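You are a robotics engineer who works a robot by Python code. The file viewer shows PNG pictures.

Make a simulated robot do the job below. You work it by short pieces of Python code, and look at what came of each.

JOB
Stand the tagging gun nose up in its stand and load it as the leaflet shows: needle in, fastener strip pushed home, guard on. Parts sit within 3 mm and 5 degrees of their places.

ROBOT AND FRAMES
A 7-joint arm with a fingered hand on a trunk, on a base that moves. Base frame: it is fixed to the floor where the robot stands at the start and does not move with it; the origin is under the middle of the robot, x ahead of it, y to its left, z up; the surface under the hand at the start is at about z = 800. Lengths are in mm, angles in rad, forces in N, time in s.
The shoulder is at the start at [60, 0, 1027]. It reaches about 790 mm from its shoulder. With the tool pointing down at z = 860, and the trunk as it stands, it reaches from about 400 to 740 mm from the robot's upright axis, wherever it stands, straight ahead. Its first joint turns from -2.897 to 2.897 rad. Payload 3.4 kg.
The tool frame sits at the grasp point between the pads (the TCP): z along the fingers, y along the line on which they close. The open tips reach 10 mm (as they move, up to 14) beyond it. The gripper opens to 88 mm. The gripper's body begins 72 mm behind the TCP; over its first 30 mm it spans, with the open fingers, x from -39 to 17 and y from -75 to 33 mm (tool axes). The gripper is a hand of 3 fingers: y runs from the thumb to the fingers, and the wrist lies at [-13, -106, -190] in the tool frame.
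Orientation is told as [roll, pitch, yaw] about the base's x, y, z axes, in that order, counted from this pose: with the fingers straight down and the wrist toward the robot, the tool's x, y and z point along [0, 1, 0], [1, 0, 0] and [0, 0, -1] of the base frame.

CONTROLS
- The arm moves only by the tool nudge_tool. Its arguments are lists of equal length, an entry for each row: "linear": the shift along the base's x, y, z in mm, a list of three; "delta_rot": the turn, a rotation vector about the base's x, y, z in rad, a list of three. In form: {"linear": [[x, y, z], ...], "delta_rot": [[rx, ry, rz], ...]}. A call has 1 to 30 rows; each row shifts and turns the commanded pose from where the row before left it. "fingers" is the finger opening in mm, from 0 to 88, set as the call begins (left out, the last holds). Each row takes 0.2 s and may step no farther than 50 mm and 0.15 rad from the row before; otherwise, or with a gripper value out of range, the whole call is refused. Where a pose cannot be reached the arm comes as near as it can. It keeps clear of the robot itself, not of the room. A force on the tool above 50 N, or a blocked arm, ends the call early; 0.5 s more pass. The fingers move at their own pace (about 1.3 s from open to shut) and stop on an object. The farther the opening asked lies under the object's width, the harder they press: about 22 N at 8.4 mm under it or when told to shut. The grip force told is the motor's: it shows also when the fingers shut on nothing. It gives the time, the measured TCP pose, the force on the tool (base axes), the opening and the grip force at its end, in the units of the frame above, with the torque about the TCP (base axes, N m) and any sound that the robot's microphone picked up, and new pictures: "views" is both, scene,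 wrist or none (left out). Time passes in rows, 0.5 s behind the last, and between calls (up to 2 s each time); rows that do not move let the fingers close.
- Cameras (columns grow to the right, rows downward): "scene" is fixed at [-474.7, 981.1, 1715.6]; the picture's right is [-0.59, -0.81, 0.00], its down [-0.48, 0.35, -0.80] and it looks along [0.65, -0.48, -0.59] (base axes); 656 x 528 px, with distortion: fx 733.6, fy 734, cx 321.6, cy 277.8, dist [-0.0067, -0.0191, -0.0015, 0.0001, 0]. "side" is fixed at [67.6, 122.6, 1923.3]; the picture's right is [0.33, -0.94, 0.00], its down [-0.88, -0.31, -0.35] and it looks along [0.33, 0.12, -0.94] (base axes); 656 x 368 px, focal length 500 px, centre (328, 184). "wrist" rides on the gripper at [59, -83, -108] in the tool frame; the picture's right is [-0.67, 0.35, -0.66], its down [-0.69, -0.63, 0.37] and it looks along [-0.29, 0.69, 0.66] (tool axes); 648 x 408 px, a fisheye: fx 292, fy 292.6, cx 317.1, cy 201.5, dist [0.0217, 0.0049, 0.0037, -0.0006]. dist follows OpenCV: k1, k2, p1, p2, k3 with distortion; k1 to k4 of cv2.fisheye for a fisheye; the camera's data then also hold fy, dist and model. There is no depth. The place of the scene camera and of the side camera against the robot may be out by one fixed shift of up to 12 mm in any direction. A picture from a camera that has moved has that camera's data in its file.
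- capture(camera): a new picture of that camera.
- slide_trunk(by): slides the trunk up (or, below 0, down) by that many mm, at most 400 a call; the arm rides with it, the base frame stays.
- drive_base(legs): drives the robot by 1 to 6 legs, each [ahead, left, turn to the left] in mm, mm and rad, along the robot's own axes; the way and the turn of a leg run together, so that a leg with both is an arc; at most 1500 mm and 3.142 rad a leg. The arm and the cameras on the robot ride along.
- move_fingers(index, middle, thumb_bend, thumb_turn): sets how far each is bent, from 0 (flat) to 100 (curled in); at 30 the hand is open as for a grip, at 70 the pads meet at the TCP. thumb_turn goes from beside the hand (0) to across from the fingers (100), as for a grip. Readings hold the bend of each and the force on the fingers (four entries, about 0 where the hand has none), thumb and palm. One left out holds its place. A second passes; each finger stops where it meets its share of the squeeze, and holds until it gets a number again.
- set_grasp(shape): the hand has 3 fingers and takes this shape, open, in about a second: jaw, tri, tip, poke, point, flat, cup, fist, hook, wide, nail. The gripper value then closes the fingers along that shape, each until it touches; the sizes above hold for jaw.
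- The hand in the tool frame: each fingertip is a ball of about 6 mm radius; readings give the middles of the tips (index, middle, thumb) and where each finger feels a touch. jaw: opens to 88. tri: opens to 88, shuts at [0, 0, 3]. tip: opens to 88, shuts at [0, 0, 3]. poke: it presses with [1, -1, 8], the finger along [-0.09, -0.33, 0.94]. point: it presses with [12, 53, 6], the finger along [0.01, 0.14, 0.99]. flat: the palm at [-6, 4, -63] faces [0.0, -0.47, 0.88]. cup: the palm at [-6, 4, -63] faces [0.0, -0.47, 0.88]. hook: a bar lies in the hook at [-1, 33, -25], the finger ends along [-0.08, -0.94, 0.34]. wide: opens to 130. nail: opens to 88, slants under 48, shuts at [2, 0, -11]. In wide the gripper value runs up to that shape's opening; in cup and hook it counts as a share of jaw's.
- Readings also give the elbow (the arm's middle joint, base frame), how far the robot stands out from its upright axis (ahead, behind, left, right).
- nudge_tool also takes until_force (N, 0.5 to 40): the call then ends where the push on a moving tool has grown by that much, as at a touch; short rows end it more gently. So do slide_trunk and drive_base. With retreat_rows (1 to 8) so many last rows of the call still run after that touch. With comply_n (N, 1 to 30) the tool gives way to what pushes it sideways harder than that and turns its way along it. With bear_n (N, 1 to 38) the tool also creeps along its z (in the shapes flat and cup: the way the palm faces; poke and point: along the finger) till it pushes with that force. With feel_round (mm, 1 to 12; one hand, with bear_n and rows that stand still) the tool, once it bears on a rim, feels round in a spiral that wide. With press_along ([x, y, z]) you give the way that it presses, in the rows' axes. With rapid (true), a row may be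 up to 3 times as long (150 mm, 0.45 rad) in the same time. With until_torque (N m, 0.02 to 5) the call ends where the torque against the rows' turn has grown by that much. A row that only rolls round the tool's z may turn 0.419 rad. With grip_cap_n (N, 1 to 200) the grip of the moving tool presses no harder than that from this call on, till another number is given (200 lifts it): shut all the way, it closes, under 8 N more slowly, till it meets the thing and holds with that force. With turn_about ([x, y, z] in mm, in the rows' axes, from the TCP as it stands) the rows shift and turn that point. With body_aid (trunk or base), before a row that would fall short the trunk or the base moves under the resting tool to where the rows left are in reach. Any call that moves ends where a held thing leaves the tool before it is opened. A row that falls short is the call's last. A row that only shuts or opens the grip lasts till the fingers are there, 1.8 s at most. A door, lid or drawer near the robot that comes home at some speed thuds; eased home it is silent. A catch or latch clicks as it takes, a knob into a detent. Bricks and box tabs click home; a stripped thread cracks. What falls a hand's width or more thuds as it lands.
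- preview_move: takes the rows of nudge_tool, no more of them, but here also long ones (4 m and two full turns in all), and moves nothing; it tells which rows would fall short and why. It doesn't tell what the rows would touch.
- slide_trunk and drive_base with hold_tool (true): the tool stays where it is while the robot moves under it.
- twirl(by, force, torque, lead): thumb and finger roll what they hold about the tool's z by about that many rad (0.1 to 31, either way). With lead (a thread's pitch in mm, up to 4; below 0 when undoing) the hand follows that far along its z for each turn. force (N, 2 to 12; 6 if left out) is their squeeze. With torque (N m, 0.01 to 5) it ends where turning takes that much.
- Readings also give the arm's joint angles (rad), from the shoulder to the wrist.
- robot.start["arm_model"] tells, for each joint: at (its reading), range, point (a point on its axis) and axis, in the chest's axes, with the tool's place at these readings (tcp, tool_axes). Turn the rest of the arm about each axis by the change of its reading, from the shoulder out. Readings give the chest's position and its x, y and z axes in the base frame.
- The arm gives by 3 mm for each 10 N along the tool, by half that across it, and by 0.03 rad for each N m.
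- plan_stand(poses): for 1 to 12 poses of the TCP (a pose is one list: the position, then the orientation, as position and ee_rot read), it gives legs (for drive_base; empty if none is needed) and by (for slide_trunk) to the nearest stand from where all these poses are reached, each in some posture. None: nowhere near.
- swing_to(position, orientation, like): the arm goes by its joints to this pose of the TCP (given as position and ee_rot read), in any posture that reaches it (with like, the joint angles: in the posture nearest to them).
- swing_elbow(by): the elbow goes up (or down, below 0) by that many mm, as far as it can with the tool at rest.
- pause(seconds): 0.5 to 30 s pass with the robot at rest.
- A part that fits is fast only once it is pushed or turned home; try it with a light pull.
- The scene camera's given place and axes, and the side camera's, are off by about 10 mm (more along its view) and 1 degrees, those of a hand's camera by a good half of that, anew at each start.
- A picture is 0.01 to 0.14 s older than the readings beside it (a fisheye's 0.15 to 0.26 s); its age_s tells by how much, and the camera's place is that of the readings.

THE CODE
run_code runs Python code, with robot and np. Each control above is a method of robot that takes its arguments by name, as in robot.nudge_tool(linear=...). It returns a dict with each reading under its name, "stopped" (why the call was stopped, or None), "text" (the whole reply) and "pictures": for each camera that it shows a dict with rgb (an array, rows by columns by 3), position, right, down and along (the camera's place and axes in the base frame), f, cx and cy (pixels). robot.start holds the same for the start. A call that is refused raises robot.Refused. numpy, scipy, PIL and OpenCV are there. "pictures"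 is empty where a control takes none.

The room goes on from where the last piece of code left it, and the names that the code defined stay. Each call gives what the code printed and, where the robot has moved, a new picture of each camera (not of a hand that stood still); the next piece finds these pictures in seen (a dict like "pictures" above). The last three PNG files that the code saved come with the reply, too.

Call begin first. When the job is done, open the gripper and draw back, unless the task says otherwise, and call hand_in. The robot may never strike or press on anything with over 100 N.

Request:
begin()

```text
The code runs in /workdir/runs/start0.
time: 0.0
position: [417.4, 204.4, 1096.6]
ee_rot: [-0.001, -0.001, -0.001]
ft_force: [0.0, 0.0, -0.2]
moment: [-0.01, 0.01, 0.0]
gripper_width: 87.9
grip_force: 0.1
shape: jaw
bend: [30.0, 30.0, 30.0, 97.0]
finger forces: [0.0, 0.1, 0.0, 0.0, 0.0, 0.1]
fingertips: [[4.7, 49.3, 1.4], [-8.6, 49.9, 2.7], [0.0, -49.5, 0.5]]
joint angles: [-0.585, -0.115, 0.058, 1.805, -0.449, 0.958, 0.812]
elbow: [60.4, 5.7, 1291.4]
trunk travel left (down, up): [-500.0, 90.0]
robot x, y, heading: [0.4, 1.7, -0.002]
stands out: [482.0, 245.0, 282.0, 236.0]
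chest position: [-0.8, 0.4, 1026.7]
chest axes: [[1.0, 0.0, 0.0006], [0.0, 1.0, -0.0008], [-0.0006, 0.0008, 1.0]]
at 0 s; pictures: scene, wrist, side
```

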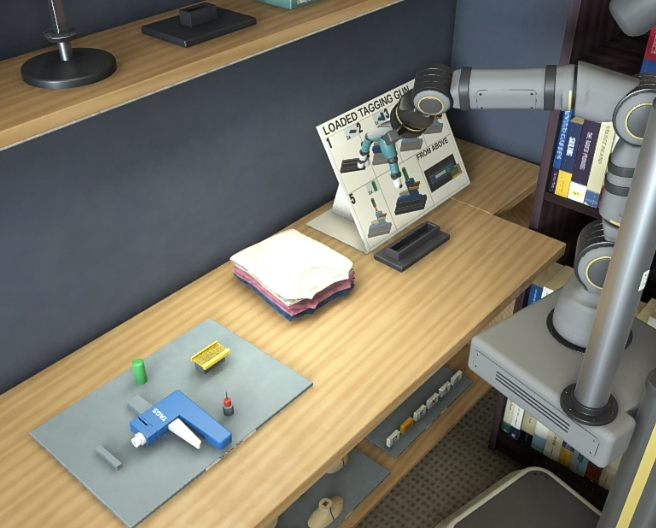

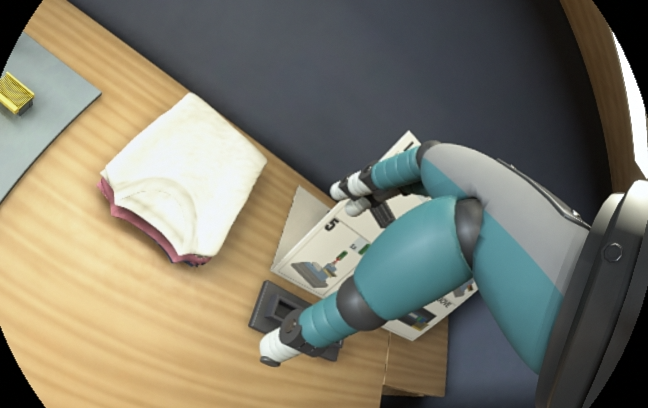

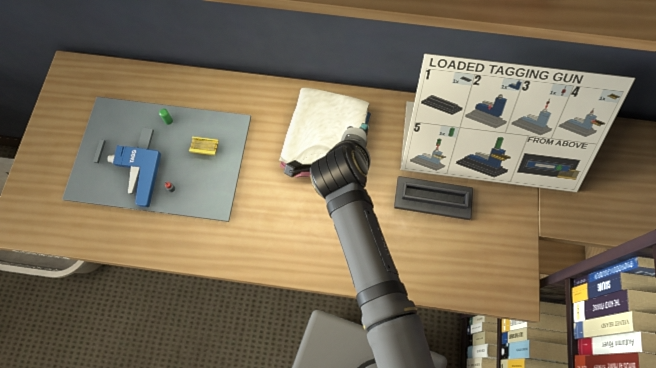

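```python
import numpy as np, cv2, json
from PIL import Image
s=robot.start
print(s.keys())
for k,v in s['pictures'].items():
    print(k,{a:(b if a!='rgb' else b.shape) for a,b in v.items()})
print(s['arm_model'])
def crop(img,box,sc,name):
    im=Image.fromarray(img).crop(box); im=im.resize((int(im.width*sc),int(im.height*sc)),Image.LANCZOS); im.save(name)
crop(s['pictures']['side']['rgb'],(390,40,650,230),5,'a.png')
crop(s['pictures']['side']['rgb'],(55,85,265,230),6,'b.png')
crop(s['pictures']['scene']['rgb'],(60,320,280,500),5,'c.png')
```

```text
dict_keys(['stopped', 'text', 'time', 'position', 'ee_rot', 'ft_force', 'moment', 'gripper_width', 'grip_force', 'shape', 'bend', 'finger forces', 'fingertips', 'joint angles', 'elbow', 'trunk travel left (down, up)', 'robot x, y, heading', 'stands out', 'chest position', 'chest axes', 'pictures', 'arm_model'])
scene {'position': array([-474.7,  981.1, 1715.6]), 'right': array([-0.5913, -0.8065,  0.    ]), 'down': array([-0.4786,  0.3509, -0.8048]), 'along': array([ 0.6491, -0.4759, -0.5935]), 'f': 733.6, 'cx': 321.6, 'cy': 277.8, 'fy': 734.0, 'dist': array([-0.0067, -0.0191, -0.0015,  0.0001,  0.    ]), 'model': 'radial', 'age_s': 0.05, 'rgb': (528, 656, 3)}
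wrist {'position': array([ 334.8,  263. , 1203.6]), 'right': array([ 0.3475, -0.6692,  0.6568]), 'down': array([-0.629 , -0.6859, -0.3661]), 'along': array([ 0.6954, -0.2859, -0.6592]), 'f': 292.0, 'cx': 317.1, 'cy': 201.5, 'fy': 292.6, 'dist': array([ 0.0217,  0.0049,  0.0037, -0.0006]), 'model': 'fisheye', 'age_s': 0.2, 'rgb': (408, 648, 3)}
side {'position': array([  67.6,  122.6, 1923.3]), 'right': array([ 0.3313, -0.9435,  0.    ]), 'down': array([-0.8835, -0.3103, -0.351 ]), 'along': array([ 0.3312,  0.1163, -0.9364]), 'f': 499.7, 'cx': 328.0, 'cy': 184.0, 'age_s': 0.053, 'rgb': (368, 656, 3)}
{'at': [-0.58469, -0.11467, 0.05725, 1.80502, -0.44838, 0.95888, 0.81088], 'range': [[-2.86234, 2.86234], [-1.46608, 2.05949], [-2.56563, 2.56563], [0.03491, 2.56563], [-2.86234, 2.86234], [-2.00713, 2.00713], [-3.00197, 3.00197]], 'point': [[60.5, -0.7, -153.2], [60.6, -0.8, 0.3], [53.2, -5.8, 77.9], [63.1, 2.9, 262.9], [145.4, 64.5, 285.0], [313.5, 189.9, 259.8], [355.6, 189.9, 203.9]], 'axis': [[-0.0006, 0.0008, -1.0], [-0.5519, 0.8339, 0.001], [-0.0948, -0.0639, 0.9934], [-0.5983, 0.8012, -0.0056], [0.7959, 0.5935, -0.1194], [-0.5792, 0.6892, -0.4353], [0.6013, 0.0007, -0.799]], 'slides': [False, False, False, False, False, False, False], 'tcp': [419.3, 202.7, 69.9], 'tool_axes': [[-0.0001, 1.0, 0.0008], [1.0, 0.0001, -0.0006], [-0.0006, 0.0008, -1.0]]}
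at 0 s; pictures: a.png, b.png, c.png
```

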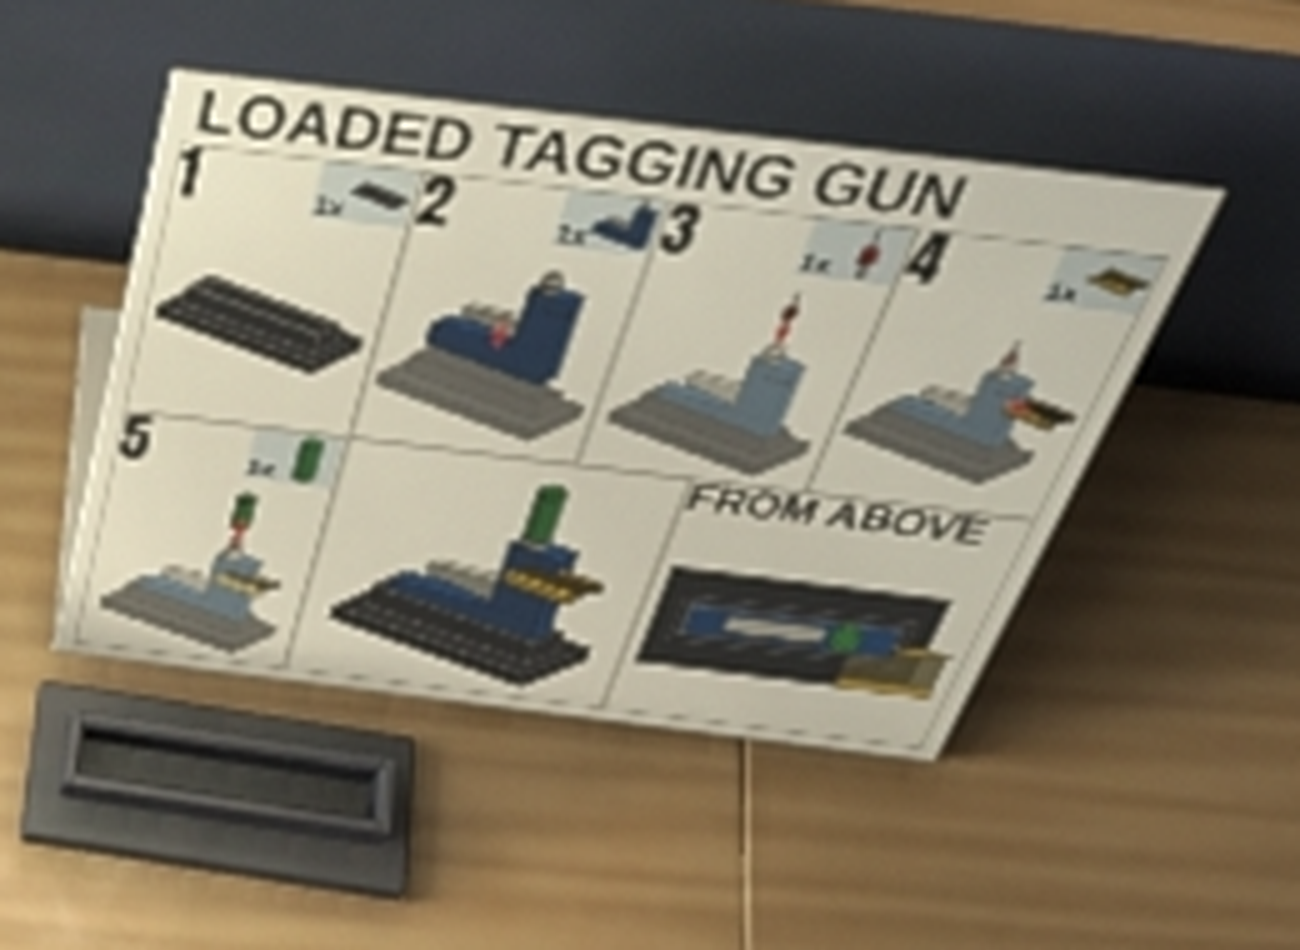

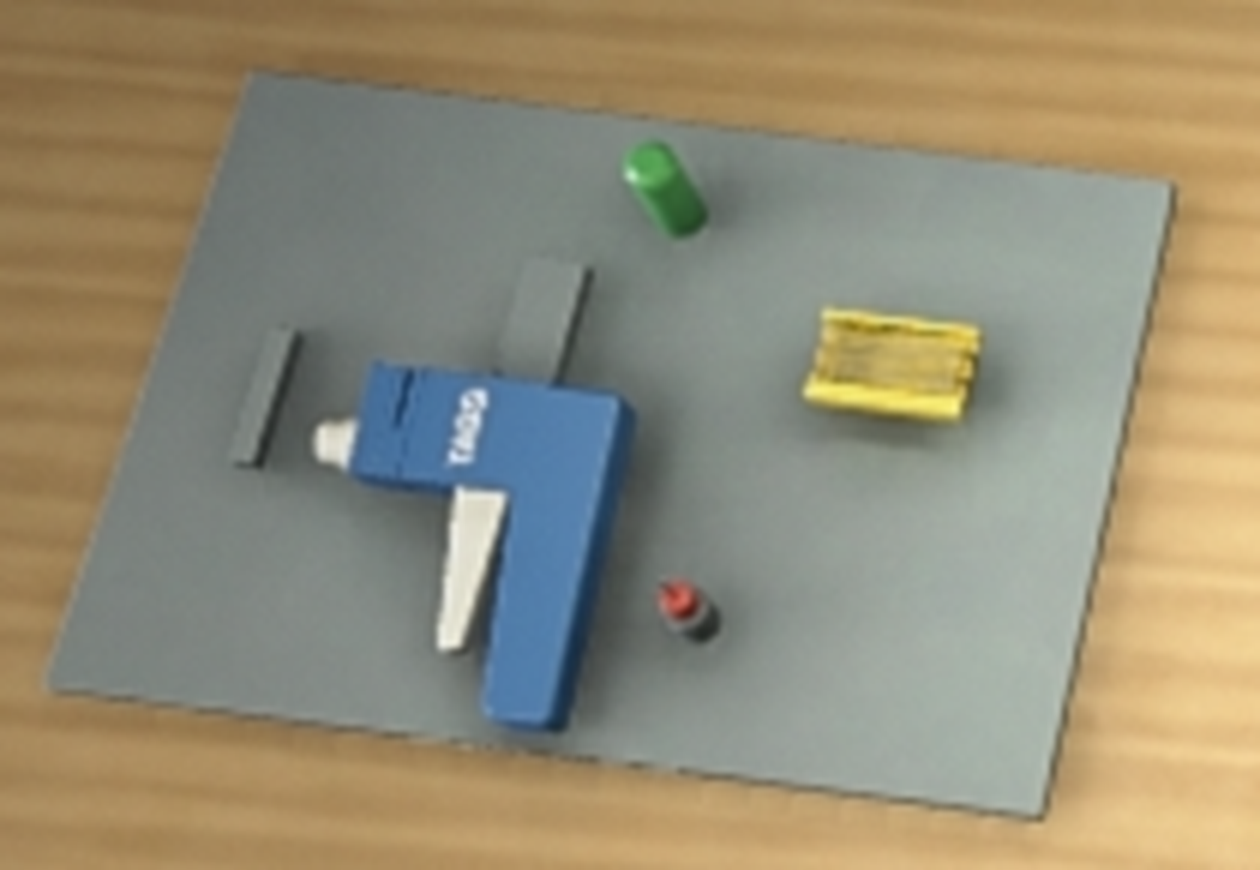

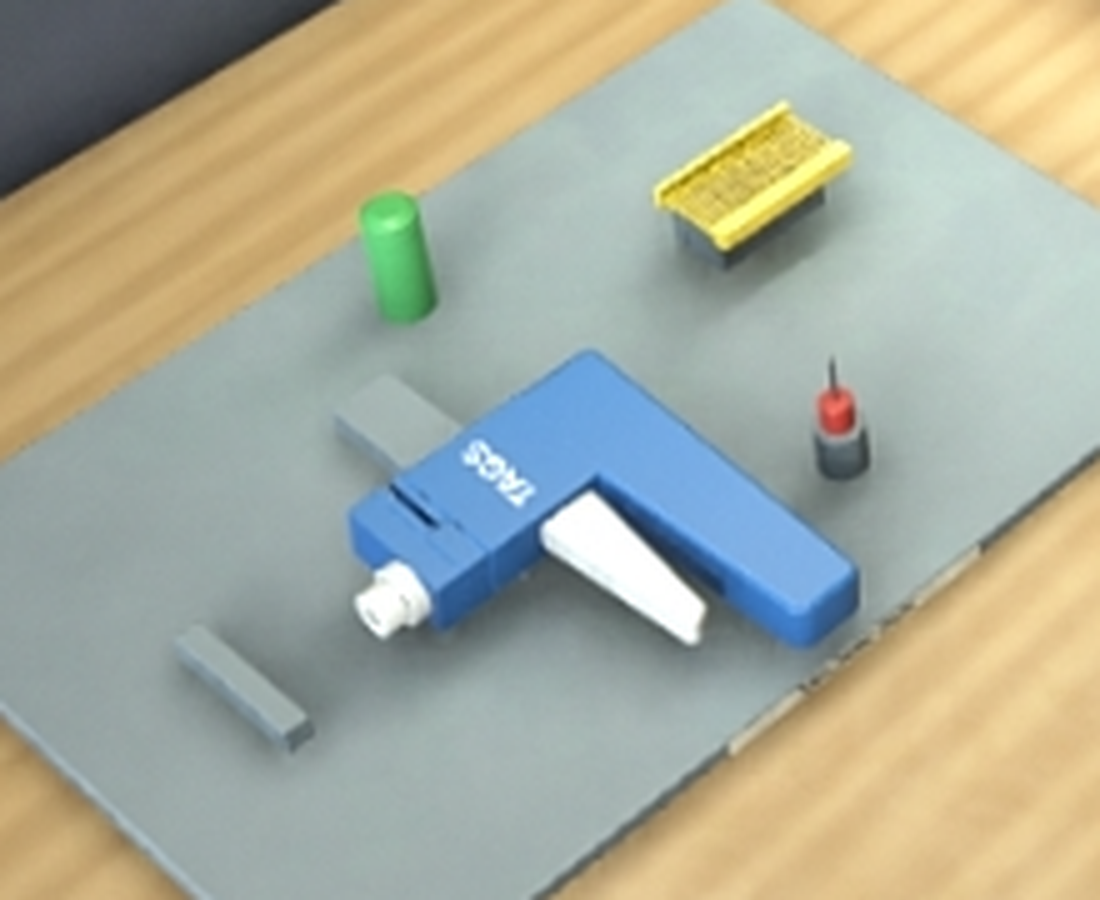

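```python
from scipy.spatial.transform import Rotation as Rot
np.set_printoptions(precision=2,suppress=True,linewidth=160)
def camR(c): return np.array([c['right'],c['down'],c['along']]).T
def K(c): return np.array([[c['f'],0,c['cx']],[0,c.get('fy',c['f']),c['cy']],[0,0,1.]])
def ray(c,uv):
    p=np.array(uv,float).reshape(1,1,2)
    m=c.get('model')
    if m=='fisheye':
        x=(p[0,0,0]-c['cx'])/c['f']; y=(p[0,0,1]-c['cy'])/c['fy']; td=np.hypot(x,y); t=td; k=c['dist']
        for _ in range(20): t=td/(1+k[0]*t**2+k[1]*t**4+k[2]*t**6+k[3]*t**8)
        d=np.array([np.sin(t)*x/max(td,1e-9),np.sin(t)*y/max(td,1e-9),np.cos(t)])
    else:
        q=cv2.undistortPoints(p,K(c),np.array(c.get('dist',np.zeros(5)),float))[0,0]; d=np.array([q[0],q[1],1.])
    d=camR(c)@d; return d/np.linalg.norm(d)
def proj(c,P):
    P=np.atleast_2d(np.array(P,float)); q=(P-c['position'])@camR(c)
    if c.get('model')=='fisheye':
        r=np.hypot(q[:,0],q[:,1]); t=np.arctan2(r,q[:,2]); k=c['dist']; td=t*(1+k[0]*t**2+k[1]*t**4+k[2]*t**6+k[3]*t**8)
        return np.c_[c['cx']+c['f']*td*q[:,0]/np.maximum(r,1e-9),c['cy']+c['fy']*td*q[:,1]/np.maximum(r,1e-9)]
    o,_=cv2.projectPoints(q.reshape(-1,1,3),np.zeros(3),np.zeros(3),K(c),np.array(c.get('dist',np.zeros(5)),float)); return o.reshape(-1,2)
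def onz(c,uv,z):
    d=ray(c,uv); return c['position']+d*(z-c['position'][2])/d[2]
def tri(obs):
    A=np.zeros((3,3)); b=np.zeros(3)
    for c,uv in obs:
        d=ray(c,uv); M=np.eye(3)-np.outer(d,d); A+=M; b+=M@c['position']
    P=np.linalg.solve(A,b)
    return P,[float(np.round(np.linalg.norm(proj(c,P)[0]-uv),2)) for c,uv in obs]
S0=s['pictures']
sc,sd=S0['scene'],S0['side']
def B(x,y): return (55+x/6-.5,85+y/6-.5)
def C(x,y): return (60+x/5-.5,320+y/5-.5)
def A_(x,y): return (390+x/5-.5,40+y/5-.5)
for n,b,c in [('guard top',(648,163),(388,210)),('needle hub top',(678,597),(835,398)),('gun corner',(622,397),(592,352)),('gun top front',(375,363),(352,515)),('grip end',(487,715),(803,615)),('grip end2',(552,722),(857,568)),('nose',(318,440),(372,612)),('strip1',(823,312),(657,192)),('strip2',(980,328),(785,103)),('strip3',(962,415),(850,148)),('strip4',(807,400),(722,243)),('bar',(238,462),(290,735))]:
    print(n,tri([(sd,B(*b)),(sc,C(*c))]))
for n,b,c in [('mat',B(1175,185),(210,319)),('mat',B(1043,818),(313,383)),('mat',B(250,73),(30,433)),('stand',A_(25,835),(402,271)),('stand',A_(403,890),(450,236))]:
    print(n,tri([(sd,b),(sc,c)]))
for p in [(42,683),(415,738),(403,890),(25,835)]: print(onz(sd,A_(*p),805))
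```

```text
guard top (array([482.64, 689.64, 845.88]), [4.83, 6.65])
needle hub top (array([321.45, 604.03, 832.74]), [4.11, 5.76])
gun corner (array([389.38, 660.13, 833.92]), [4.71, 6.62])
gun top front (array([368.9 , 757.35, 835.61]), [5.21, 7.68])
grip end (array([254.92, 656.21, 822.79]), [4.42, 6.49])
grip end2 (array([261.29, 632.06, 822.34]), [4.12, 5.97])
nose (array([333.75, 767.51, 828.33]), [5.07, 7.61])
strip1 (array([451.4 , 602.7 , 829.66]), [4.6, 6.2])
strip2 (array([466.76, 541.24, 828.48]), [4.32, 5.66])
strip3 (array([430.68, 533.82, 827.55]), [3.82, 5.04])
strip4 (array([416.25, 594.96, 826.17]), [4.04, 5.49])
bar (array([319.41, 804.57, 809.6 ]), [4.91, 7.59])
mat (array([567.11, 503.12, 794.04]), [4.58, 5.84])
mat (array([293.99, 446.11, 798.79]), [3.72, 4.94])
mat (array([482.24, 891.55, 798.53]), [5.75, 8.7])
stand (array([458.8 ,  91.  , 794.21]), [3.16, 3.49])
stand (array([490.74, -83.12, 798.91]), [2.79, 2.86])
[537.95 109.66 805.  ]
[569.84 -66.2  805.  ]
[494.19 -78.72 805.  ]
[461.63  95.31 805.  ]
at 0 s; pictures: none, as the robot has not moved
```

```python
for n,b,c in [('TL',A_(172,70),(316,126)),('BL',A_(52,650),(367,252)),('BR',A_(937,760),(470,183)),('table corner',(539,320),(565,245))]:
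    print(n,tri([(sd,b),(sc,c)]))
print('table',[onz(sd,p,797) for p in [(0,248),(539,320),(56,51),(400,91)]])
print('shelf edge', [onz(sd,p,1200) for p in [(205,0),(655,52)]],[onz(sc,p,1200) for p in [(0,150),(405,0)]])
print('shelf edge', [onz(sd,p,1300) for p in [(205,0),(655,52)]],[onz(sc,p,1300) for p in [(0,150),(405,0)]])
R0=np.array([[0,1,0],[1,0,0],[0,0,-1.]])
def Rof(e): return Rot.from_euler('xyz',e).as_matrix()@R0
def eof(R): return Rot.from_matrix(R@R0.T).as_euler('xyz')
def rv(v): return Rot.from_rotvec(v).as_matrix()
cur=s
def pose(r=None):
    r=r or cur; return np.array(r['position'],float),Rof(r['ee_rot'])
p,R=pose(s); w=S0['wrist']
Rtc0=R.T@camR(w); ttc0=R.T@(w['position']-p); print(Rtc0,ttc0)
def brief(r):
    print('t',r['time'],'p',r['position'],'e',r['ee_rot'],'F',r['ft_force'],'M',r['moment'],'w',r['gripper_width'],'g',r['grip_force'],'stop',r['stopped'])
def rows_to(p0,Ra,p1,Rb,step=30,astep=0.1):
    d=np.array(p1,float)-p0; a=Rot.from_matrix(Rb@Ra.T).as_rotvec()
    n=int(max(1,np.ceil(np.linalg.norm(d)/step),np.ceil(np.linalg.norm(a)/astep)))
    return [list(map(float,d/n))]*n,[list(map(float,a/n))]*n
def nudge(L,A=None,quiet=False,**kw):
    global cur
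    L=[list(map(float,l)) for l in L]
    if A is None: A=[[0,0,0]]*len(L)
    cur=robot.nudge_tool(linear=L,delta_rot=[list(map(float,a)) for a in A],**kw)
    if not quiet or cur['stopped']: brief(cur)
    return cur
def goto(p1,R1=None,step=30,astep=0.1,quiet=False,**kw):
    p0,Ra=pose()
    if R1 is None: R1=Ra
    L,A=rows_to(p0,Ra,p1,R1,step,astep)
    for i in range(0,len(L),30):
        r=nudge(L[i:i+30],A[i:i+30],quiet=True,**kw)
        if r['stopped']: break
    if not quiet: brief(r)
    return r
def prev(p1,R1=None):
    p0,Ra=pose()
    if R1 is None: R1=Ra
    L,A=rows_to(p0,Ra,p1,R1,100,0.3)
    r=robot.preview_move(linear=L,delta_rot=A); print(r['text']); return r
r=prev([450,-50,1030],Rof([0,-0.6,0.19])); print(r.keys())
```

```text
TL (array([ 707.24,  135.93, 1050.4 ]), [3.15, 3.01])
BL (array([555.03, 106.98, 796.16]), [2.17, 2.39])
BR (array([ 644.99, -309.73,  791.39]), [1.44, 1.34])
table corner (array([ 318.89, -283.35,  785.64]), [1.7, 1.6])
table [array([ 68.27, 921.24, 797.  ]), array([ 319.33, -277.47,  797.  ]), array([ 583.36, 1074.52,  797.  ]), array([770.17, 171.87, 797.  ])]
shelf edge [array([ 582.84,  537.32, 1200.  ]), array([ 737.49, -236.74, 1200.  ])] [array([ 653.71,  773.3 , 1200.  ]), array([ 886.54, -268.5 , 1200.  ])]
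shelf edge [array([ 511.61,  479.98, 1300.  ]), array([ 644.88, -187.06, 1300.  ])] [array([ 434.85,  813.61, 1300.  ]), array([ 622.53,  -26.14, 1300.  ])]
[[-0.67 -0.69 -0.28]
 [ 0.35 -0.63  0.7 ]
 [-0.66  0.37  0.66]] [  58.41  -82.55 -107.14]
every row is in reach
fingertips at the last pose, as now bent (base frame): [[491.0, -38.0, 1056.0], [495.0, -51.0, 1056.0], [411.0, -59.0, 1001.0]]
dict_keys(['stopped', 'text', 'every row is in reach', 'fingertips at the last pose, as now bent (base frame)', 'pictures'])
at 0 s; pictures: scene, wrist, side
```

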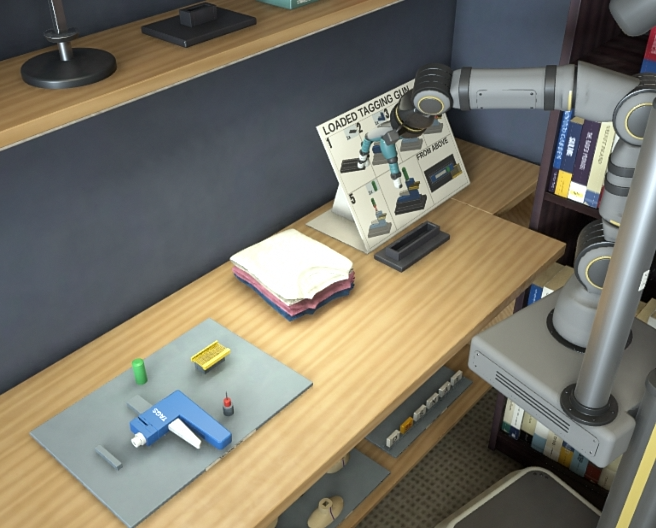

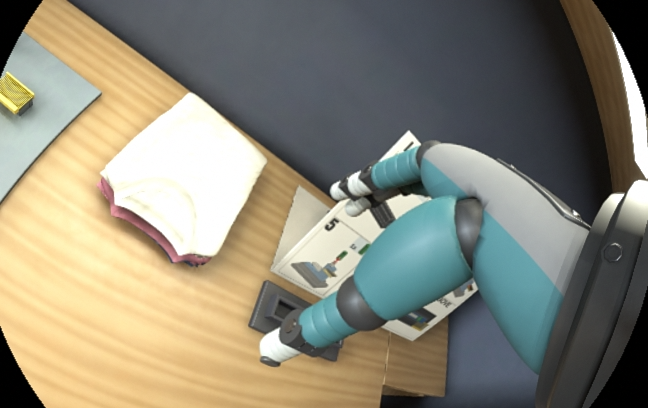

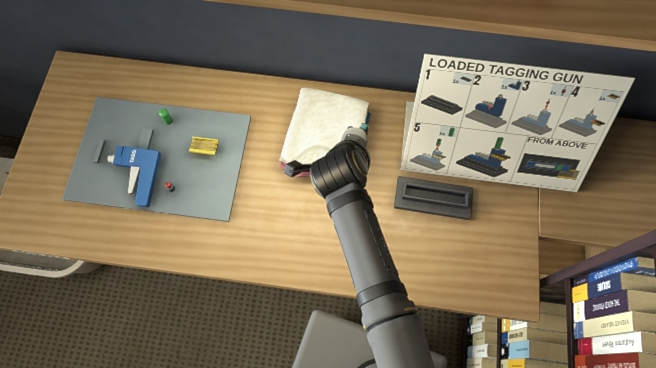

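```python
TH=0.207
U=np.array([np.cos(TH),np.sin(TH),0]); V=np.array([-np.sin(TH),np.cos(TH),0]); Z=np.array([0,0,1.])
Rtc,ttc=Rtc0.copy(),ttc0.copy()
def look_pose(T,dist,R,px=(180,190)):
    c=dict(S0['wrist']); M=R@Rtc; c['right'],c['down'],c['along']=M.T
    d=ray(c,px); return np.array(T,float)-d*dist-R@ttc
shots={}
def snap(name,cam='wrist',n=1):
    global cur
    r=robot.capture(camera=cam); c=dict(r['pictures'][cam])
    if n>1:
        acc=c['rgb'].astype(float)
        for i in range(n-1): acc+=robot.capture(camera=cam)['pictures'][cam]['rgb']
        c['rgb']=np.clip(acc/n+.5,0,255).astype(np.uint8)
    if 'position' in r: c['tool']=pose(r)
    else: c['tool']=pose()
    shots[name]=c; return c
def ortho(c,O,a,b,w,h,sc=2.,name=None):
    # O top-left, a right, b down (unit), w,h mm
    xs,ys=np.meshgrid(np.arange(int(w*sc))/sc,np.arange(int(h*sc))/sc)
    P=np.array(O)+xs.reshape(-1,1)*a+ys.reshape(-1,1)*b
    uv=proj(c,P).astype(np.float32).reshape(xs.shape+(2,))
    im=cv2.remap(c['rgb'],uv[...,0],uv[...,1],cv2.INTER_CUBIC)
    if name: Image.fromarray(im).save(name)
    return im
LTL=np.array([707,136,1050.]); La=-V; Lb=np.array([555,107,796.])-LTL; Lb-=La*(Lb@La); Lb/=np.linalg.norm(Lb)
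Rl=Rof([0,-0.58,TH])
T=LTL+La*160+Lb*130
p1=look_pose(T,240,Rl); print(T,p1); prev(p1,Rl)
goto(p1,Rl)
robot.pause(seconds=0.5)
r=robot.capture(camera='wrist'); print(r.keys()); print(r['text'])
c=snap('L1'); ortho(c,LTL,La,Lb,426,297,3,'a.png')
```

```text
[673.7  -34.48 938.97] [ 606.7  -126.25 1005.33]
every row is in reach
fingertips at the last pose, as now bent (base frame): [[648.0, -114.0, 1031.0], [652.0, -127.0, 1030.0], [567.0, -136.0, 977.0]]
t 3.4 p [611.2, -127.0, 1007.7] e [0.0, -0.576, 0.215] F [-0.4, -0.2, 0.4] M [0.04, -0.02, 0.03] w 87.9 g 0.0 stop None
dict_keys(['stopped', 'text', 'taken', 'pictures'])
taken
at 4 s; pictures: scene, wrist, side, a.png
```

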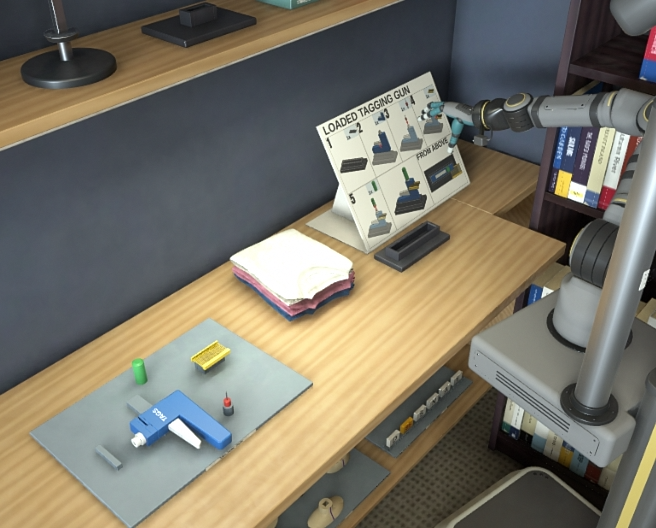

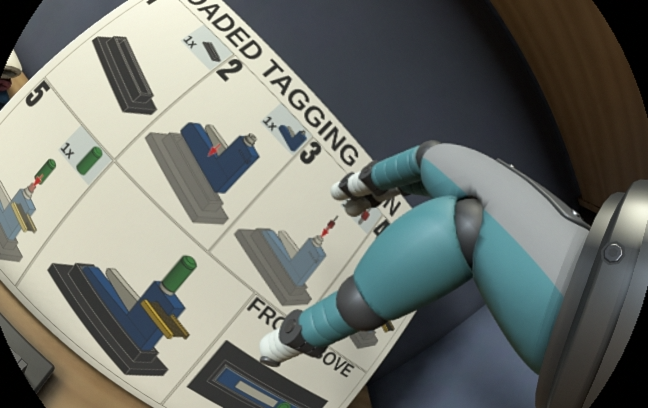

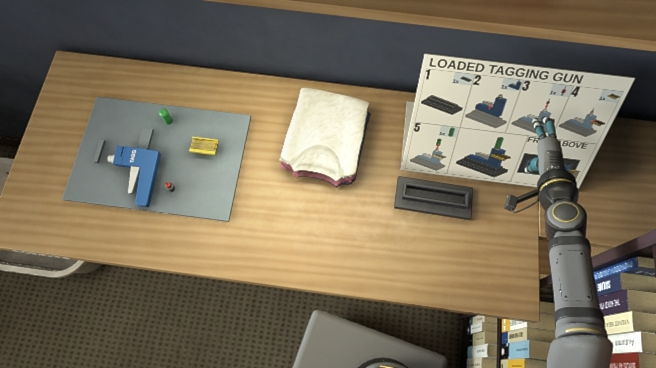

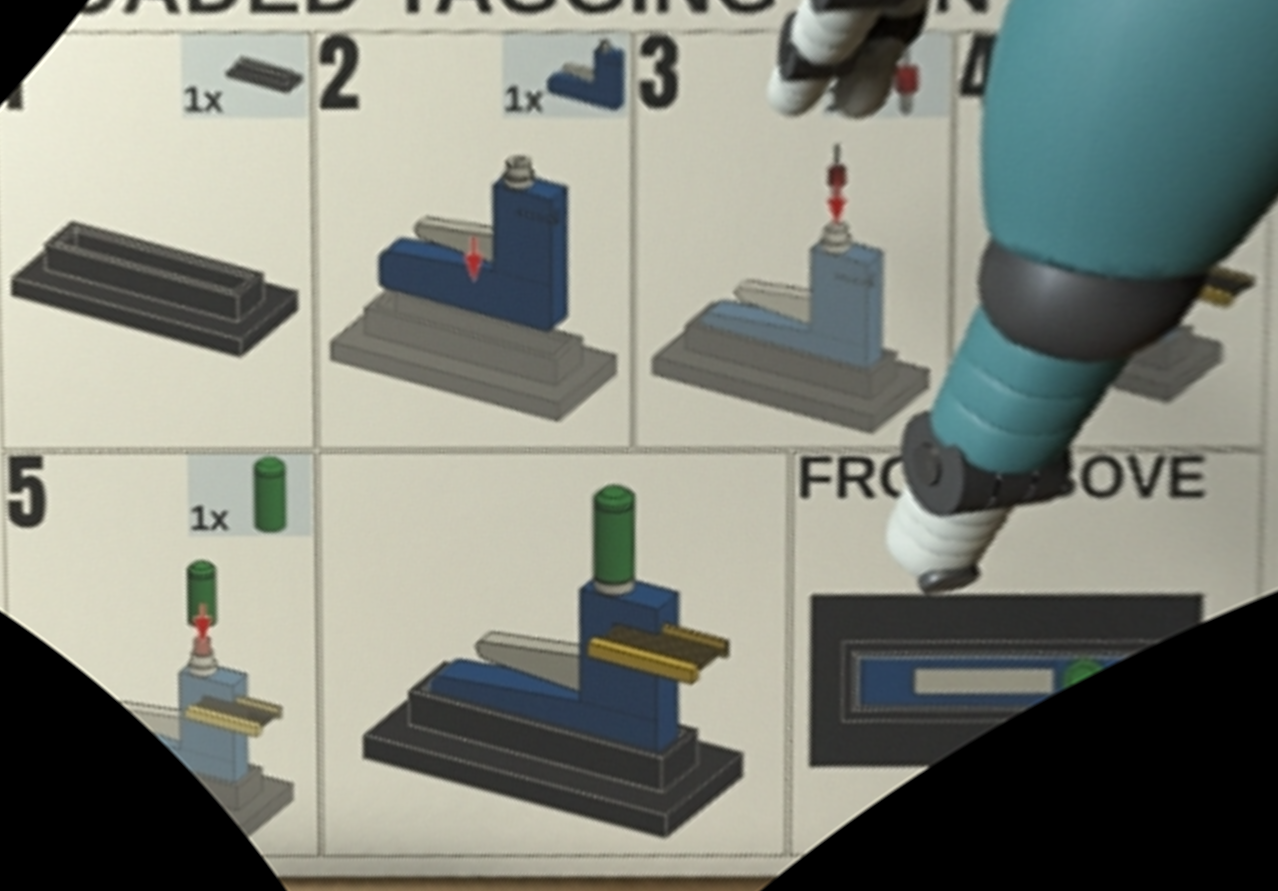

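```python
cur=robot.pause(seconds=0.5); brief(cur); print(cur['elbow'],cur['joint angles'])
Rl2=Rof([0,-0.45,TH-0.45])
T=LTL+La*335+Lb*165
p1=look_pose(T,235,Rl2); print(T,p1); prev(p1,Rl2)
n=np.cross(La,Lb); n*=-np.sign(n[0]); print(n)
for t in [[5,49,2],[-9,50,3],[0,-50,1]]: print((p1+Rl2@np.array(t)-LTL)@n)
print(p1+Rl2@np.array([-13,-106,-190]))
```

```text
t 4.4 p [610.9, -127.1, 1007.5] e [0.001, -0.577, 0.212] F [0.4, 0.2, -0.6] M [0.0, 0.02, -0.01] w 87.9 g 0.1 stop None
[124.4, -200.8, 1186.7] [-1.721, -0.874, -1.822, 1.777, 0.269, 0.063, -1.19]
[ 691.85 -209.49  909.08] [ 604.7  -265.85  982.96]
every row is in reach
fingertips at the last pose, as now bent (base frame): [[646.0, -272.0, 1001.0], [644.0, -286.0, 1000.0], [558.0, -255.0, 958.0]]
[-0.84 -0.18  0.52]
94.86057585387796
98.79216035472328
143.6733501799864
[ 428.71 -235.61 1107.94]
at 4 s; pictures: scene, wrist, side
```

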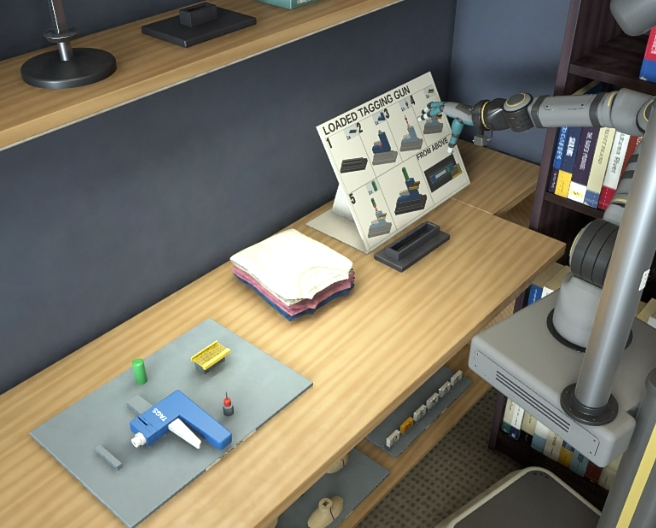

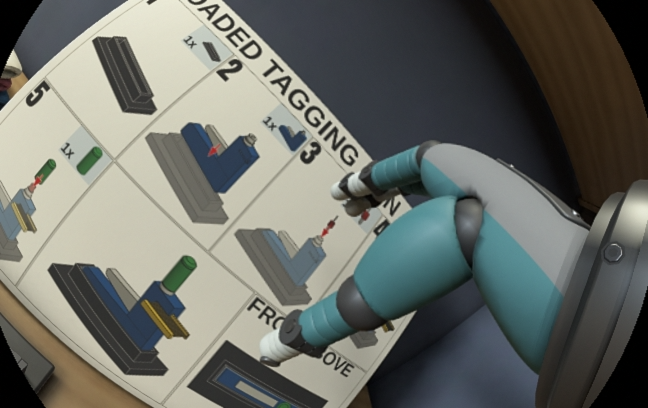

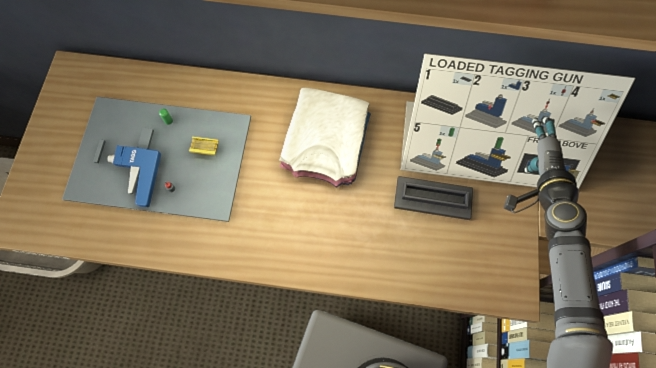

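```python
Rl2=Rof([0,-0.5,TH-0.75])
T=LTL+La*335+Lb*165
p1=look_pose(T,235,Rl2); print(T,p1); prev(p1,Rl2)
for t in [[5,49,2],[-9,50,3],[0,-50,1]]: print((p1+Rl2@np.array(t)-LTL)@n)
print(p1+Rl2@np.array([-13,-106,-190]))
goto(p1,Rl2,step=15,astep=0.07)
cur=robot.pause(seconds=0.5); print(cur['elbow'])
c=snap('L2',n=3); ortho(c,LTL+La*200,La,Lb,226,297,4,'a.png')
```

```text
[ 691.85 -209.49  909.08] [ 588.85 -235.71  979.32]
every row is in reach
fingertips at the last pose, as now bent (base frame): [[626.0, -254.0, 999.0], [620.0, -267.0, 999.0], [548.0, -213.0, 953.0]]
108.15490139707924
115.24984261012779
141.4219810640077
[ 424.5  -151.71 1095.24]
t 7.2 p [585.7, -236.2, 975.2] e [0.001, -0.499, -0.547] F [-0.6, -0.1, -0.5] M [-0.03, -0.02, -0.01] w 87.9 g 0.2 stop None
[147.9, -133.1, 1234.1]
at 8 s; pictures: scene, wrist, side, a.png
```

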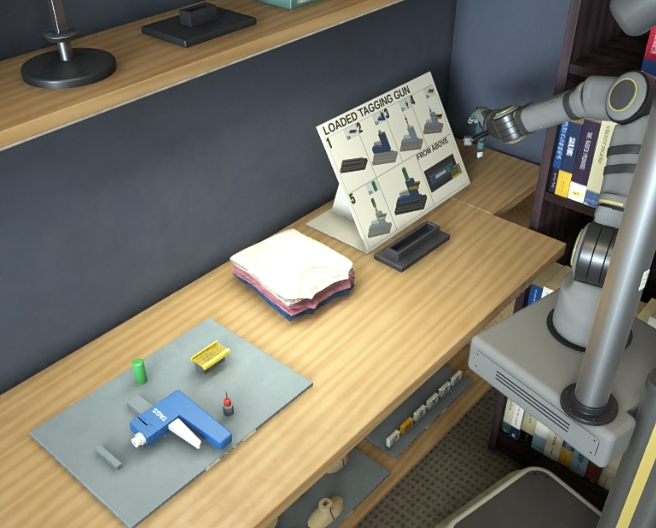

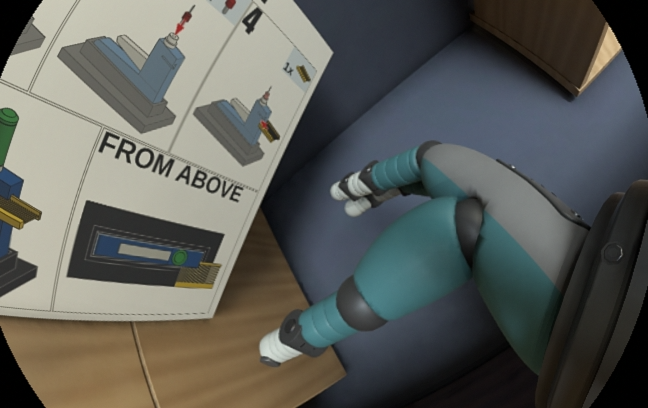

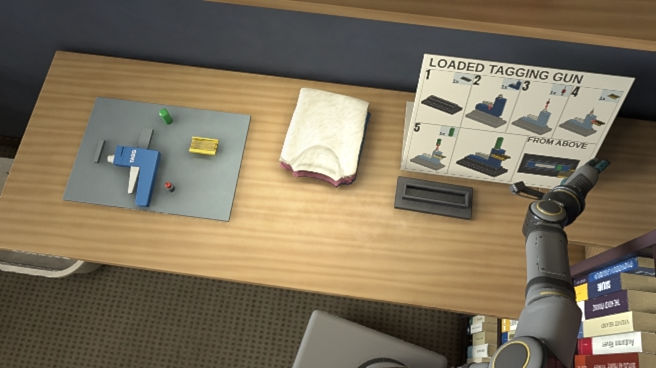

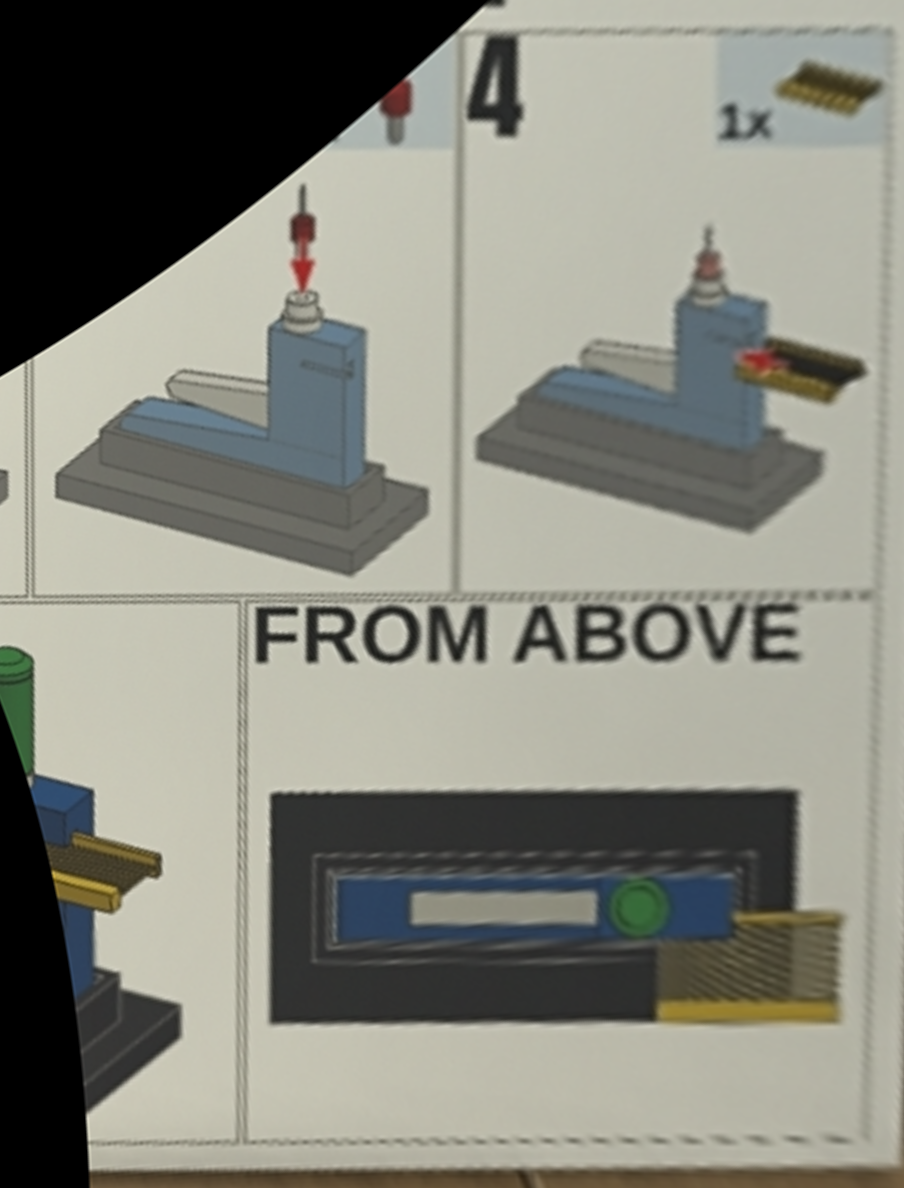

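```python
Tc=LTL+La*120+Lb*260
print(Tc)
cands=[]
for e,dist,px in [([0,-0.3,TH-0.6],290,(170,170)),([0.0,0.1,TH-0.5],300,(190,130)),([-0.4,-0.1,TH-0.5],290,(200,200)),([-0.3,-0.3,TH-0.1],280,(160,200)),([0,0.15,TH],300,(200,130)),([0.35,-0.1,TH],290,(150,220)),([0.3,-0.5,TH+0.1],270,(180,200)),([0.0,-0.4,TH+0.3],280,(230,130)),([0.3,0.0,TH+0.6],300,(280,110)),([0.45,-0.2,TH-0.6],300,(170,220)),([0,-0.2,TH-1.0],300,(130,170))]:
    R=Rof(e); p1=look_pose(Tc,dist,R,px)
    cl=min((p1+R@np.array(t)-LTL)@n for t in [[5,49,2],[-9,50,3],[0,-50,1],[0,60,-50]])
    print(e,p1,'clear',round(cl),'wrist',p1+R@np.array([-13,-106,-190]))
    cands.append((p1,R))
```

```text
[599.3   -9.24 827.95]
[0, -0.3, -0.393] [466.9  -62.47 942.99] clear 151 wrist [ 316.51  -14.2  1093.18]
[0.0, 0.1, -0.29300000000000004] [481.41 -93.52 960.57] clear 140 wrist [ 394.84  -80.99 1160.2 ]
[-0.4, -0.1, -0.29300000000000004] [523.3   15.05 975.1 ] clear 98 wrist [ 423.02  110.08 1143.68]
[-0.3, -0.3, 0.10699999999999998] [521.11 -57.43 973.97] clear 115 wrist [ 361.29  -30.62 1119.73]
[0, 0.15, 0.207] [ 534.84 -132.83  962.31] clear 98 wrist [ 462.72 -161.26 1166.01]
[0.35, -0.1, 0.207] [ 593.08 -145.72  949.79] clear 49 wrist [ 488.76 -246.68 1112.36]
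[0.3, -0.5, 0.307] [ 547.95 -138.51  898.48] clear 72 wrist [ 398.8  -257.73 1003.59]
[0.0, -0.4, 0.507] [ 518.98 -150.59  870.36] clear 82 wrist [ 375.26 -245.28 1004.09]
[0.3, 0.0, 0.8069999999999999] [ 549.83 -181.98  875.99] clear 55 wrist [ 526.03 -305.97 1053.66]
[0.45, -0.2, -0.393] [ 491.11 -109.09  939.07] clear 135 wrist [ 328.65 -143.88 1080.14]
[0, -0.2, -0.793] [456.97 -49.1  973.45] clear 180 wrist [ 348.32   42.68 1138.61]
at 8 s; pictures: none, as the robot has not moved
```

```python
def settle(t=0.6):
    global cur
    cur=robot.pause(seconds=t); return cur
goto(cur['position']+np.array([-70,60,20.]),quiet=True)
for i in [10,0,9,1,4,3,2]:
    p1,R=cands[i]
    r=goto(p1,R,step=25,astep=0.09,quiet=True)
    settle()
    print(i,np.array(cur['position'])-p1,cur['elbow'],cur['ft_force'],r['stopped'])
    if r['stopped']: break
    snap('K%d'%i,n=2)
ims=[shots['K%d'%i]['rgb'] for i in [10,0,9,1,4,3]]
Image.fromarray(np.vstack([np.hstack(ims[0:2]),np.hstack(ims[2:4]),np.hstack(ims[4:6])])).save('a.png')
```

```text
10 [ 0.83  1.3  -2.45] [74.9, 39.0, 1287.6] [0.5, 0.0, -0.2] None
0 [ 1.9  -2.03  2.81] [102.9, 169.1, 1226.2] [-0.7, -0.1, -0.8] None
9 [-2.31  1.89 -1.27] [174.0, 69.3, 1254.7] [-0.2, 0.5, 0.2] None
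1 [ 0.79 -0.48  1.43] [177.5, 134.5, 1220.9] [-0.3, -0.2, 0.0] None
4 [ 0.66 -0.67 -0.51] [243.8, 53.2, 1207.3] [-0.6, -0.3, 1.0] None
3 [-0.31  0.03  0.83] [114.5, 100.3, 1261.8] [-0.2, -0.8, 0.2] None
2 [-1.    1.25 -1.2 ] [138.2, 85.4, 1263.0] [-0.3, -0.1, 0.6] None
at 26 s; pictures: scene, wrist, side, a.png
```

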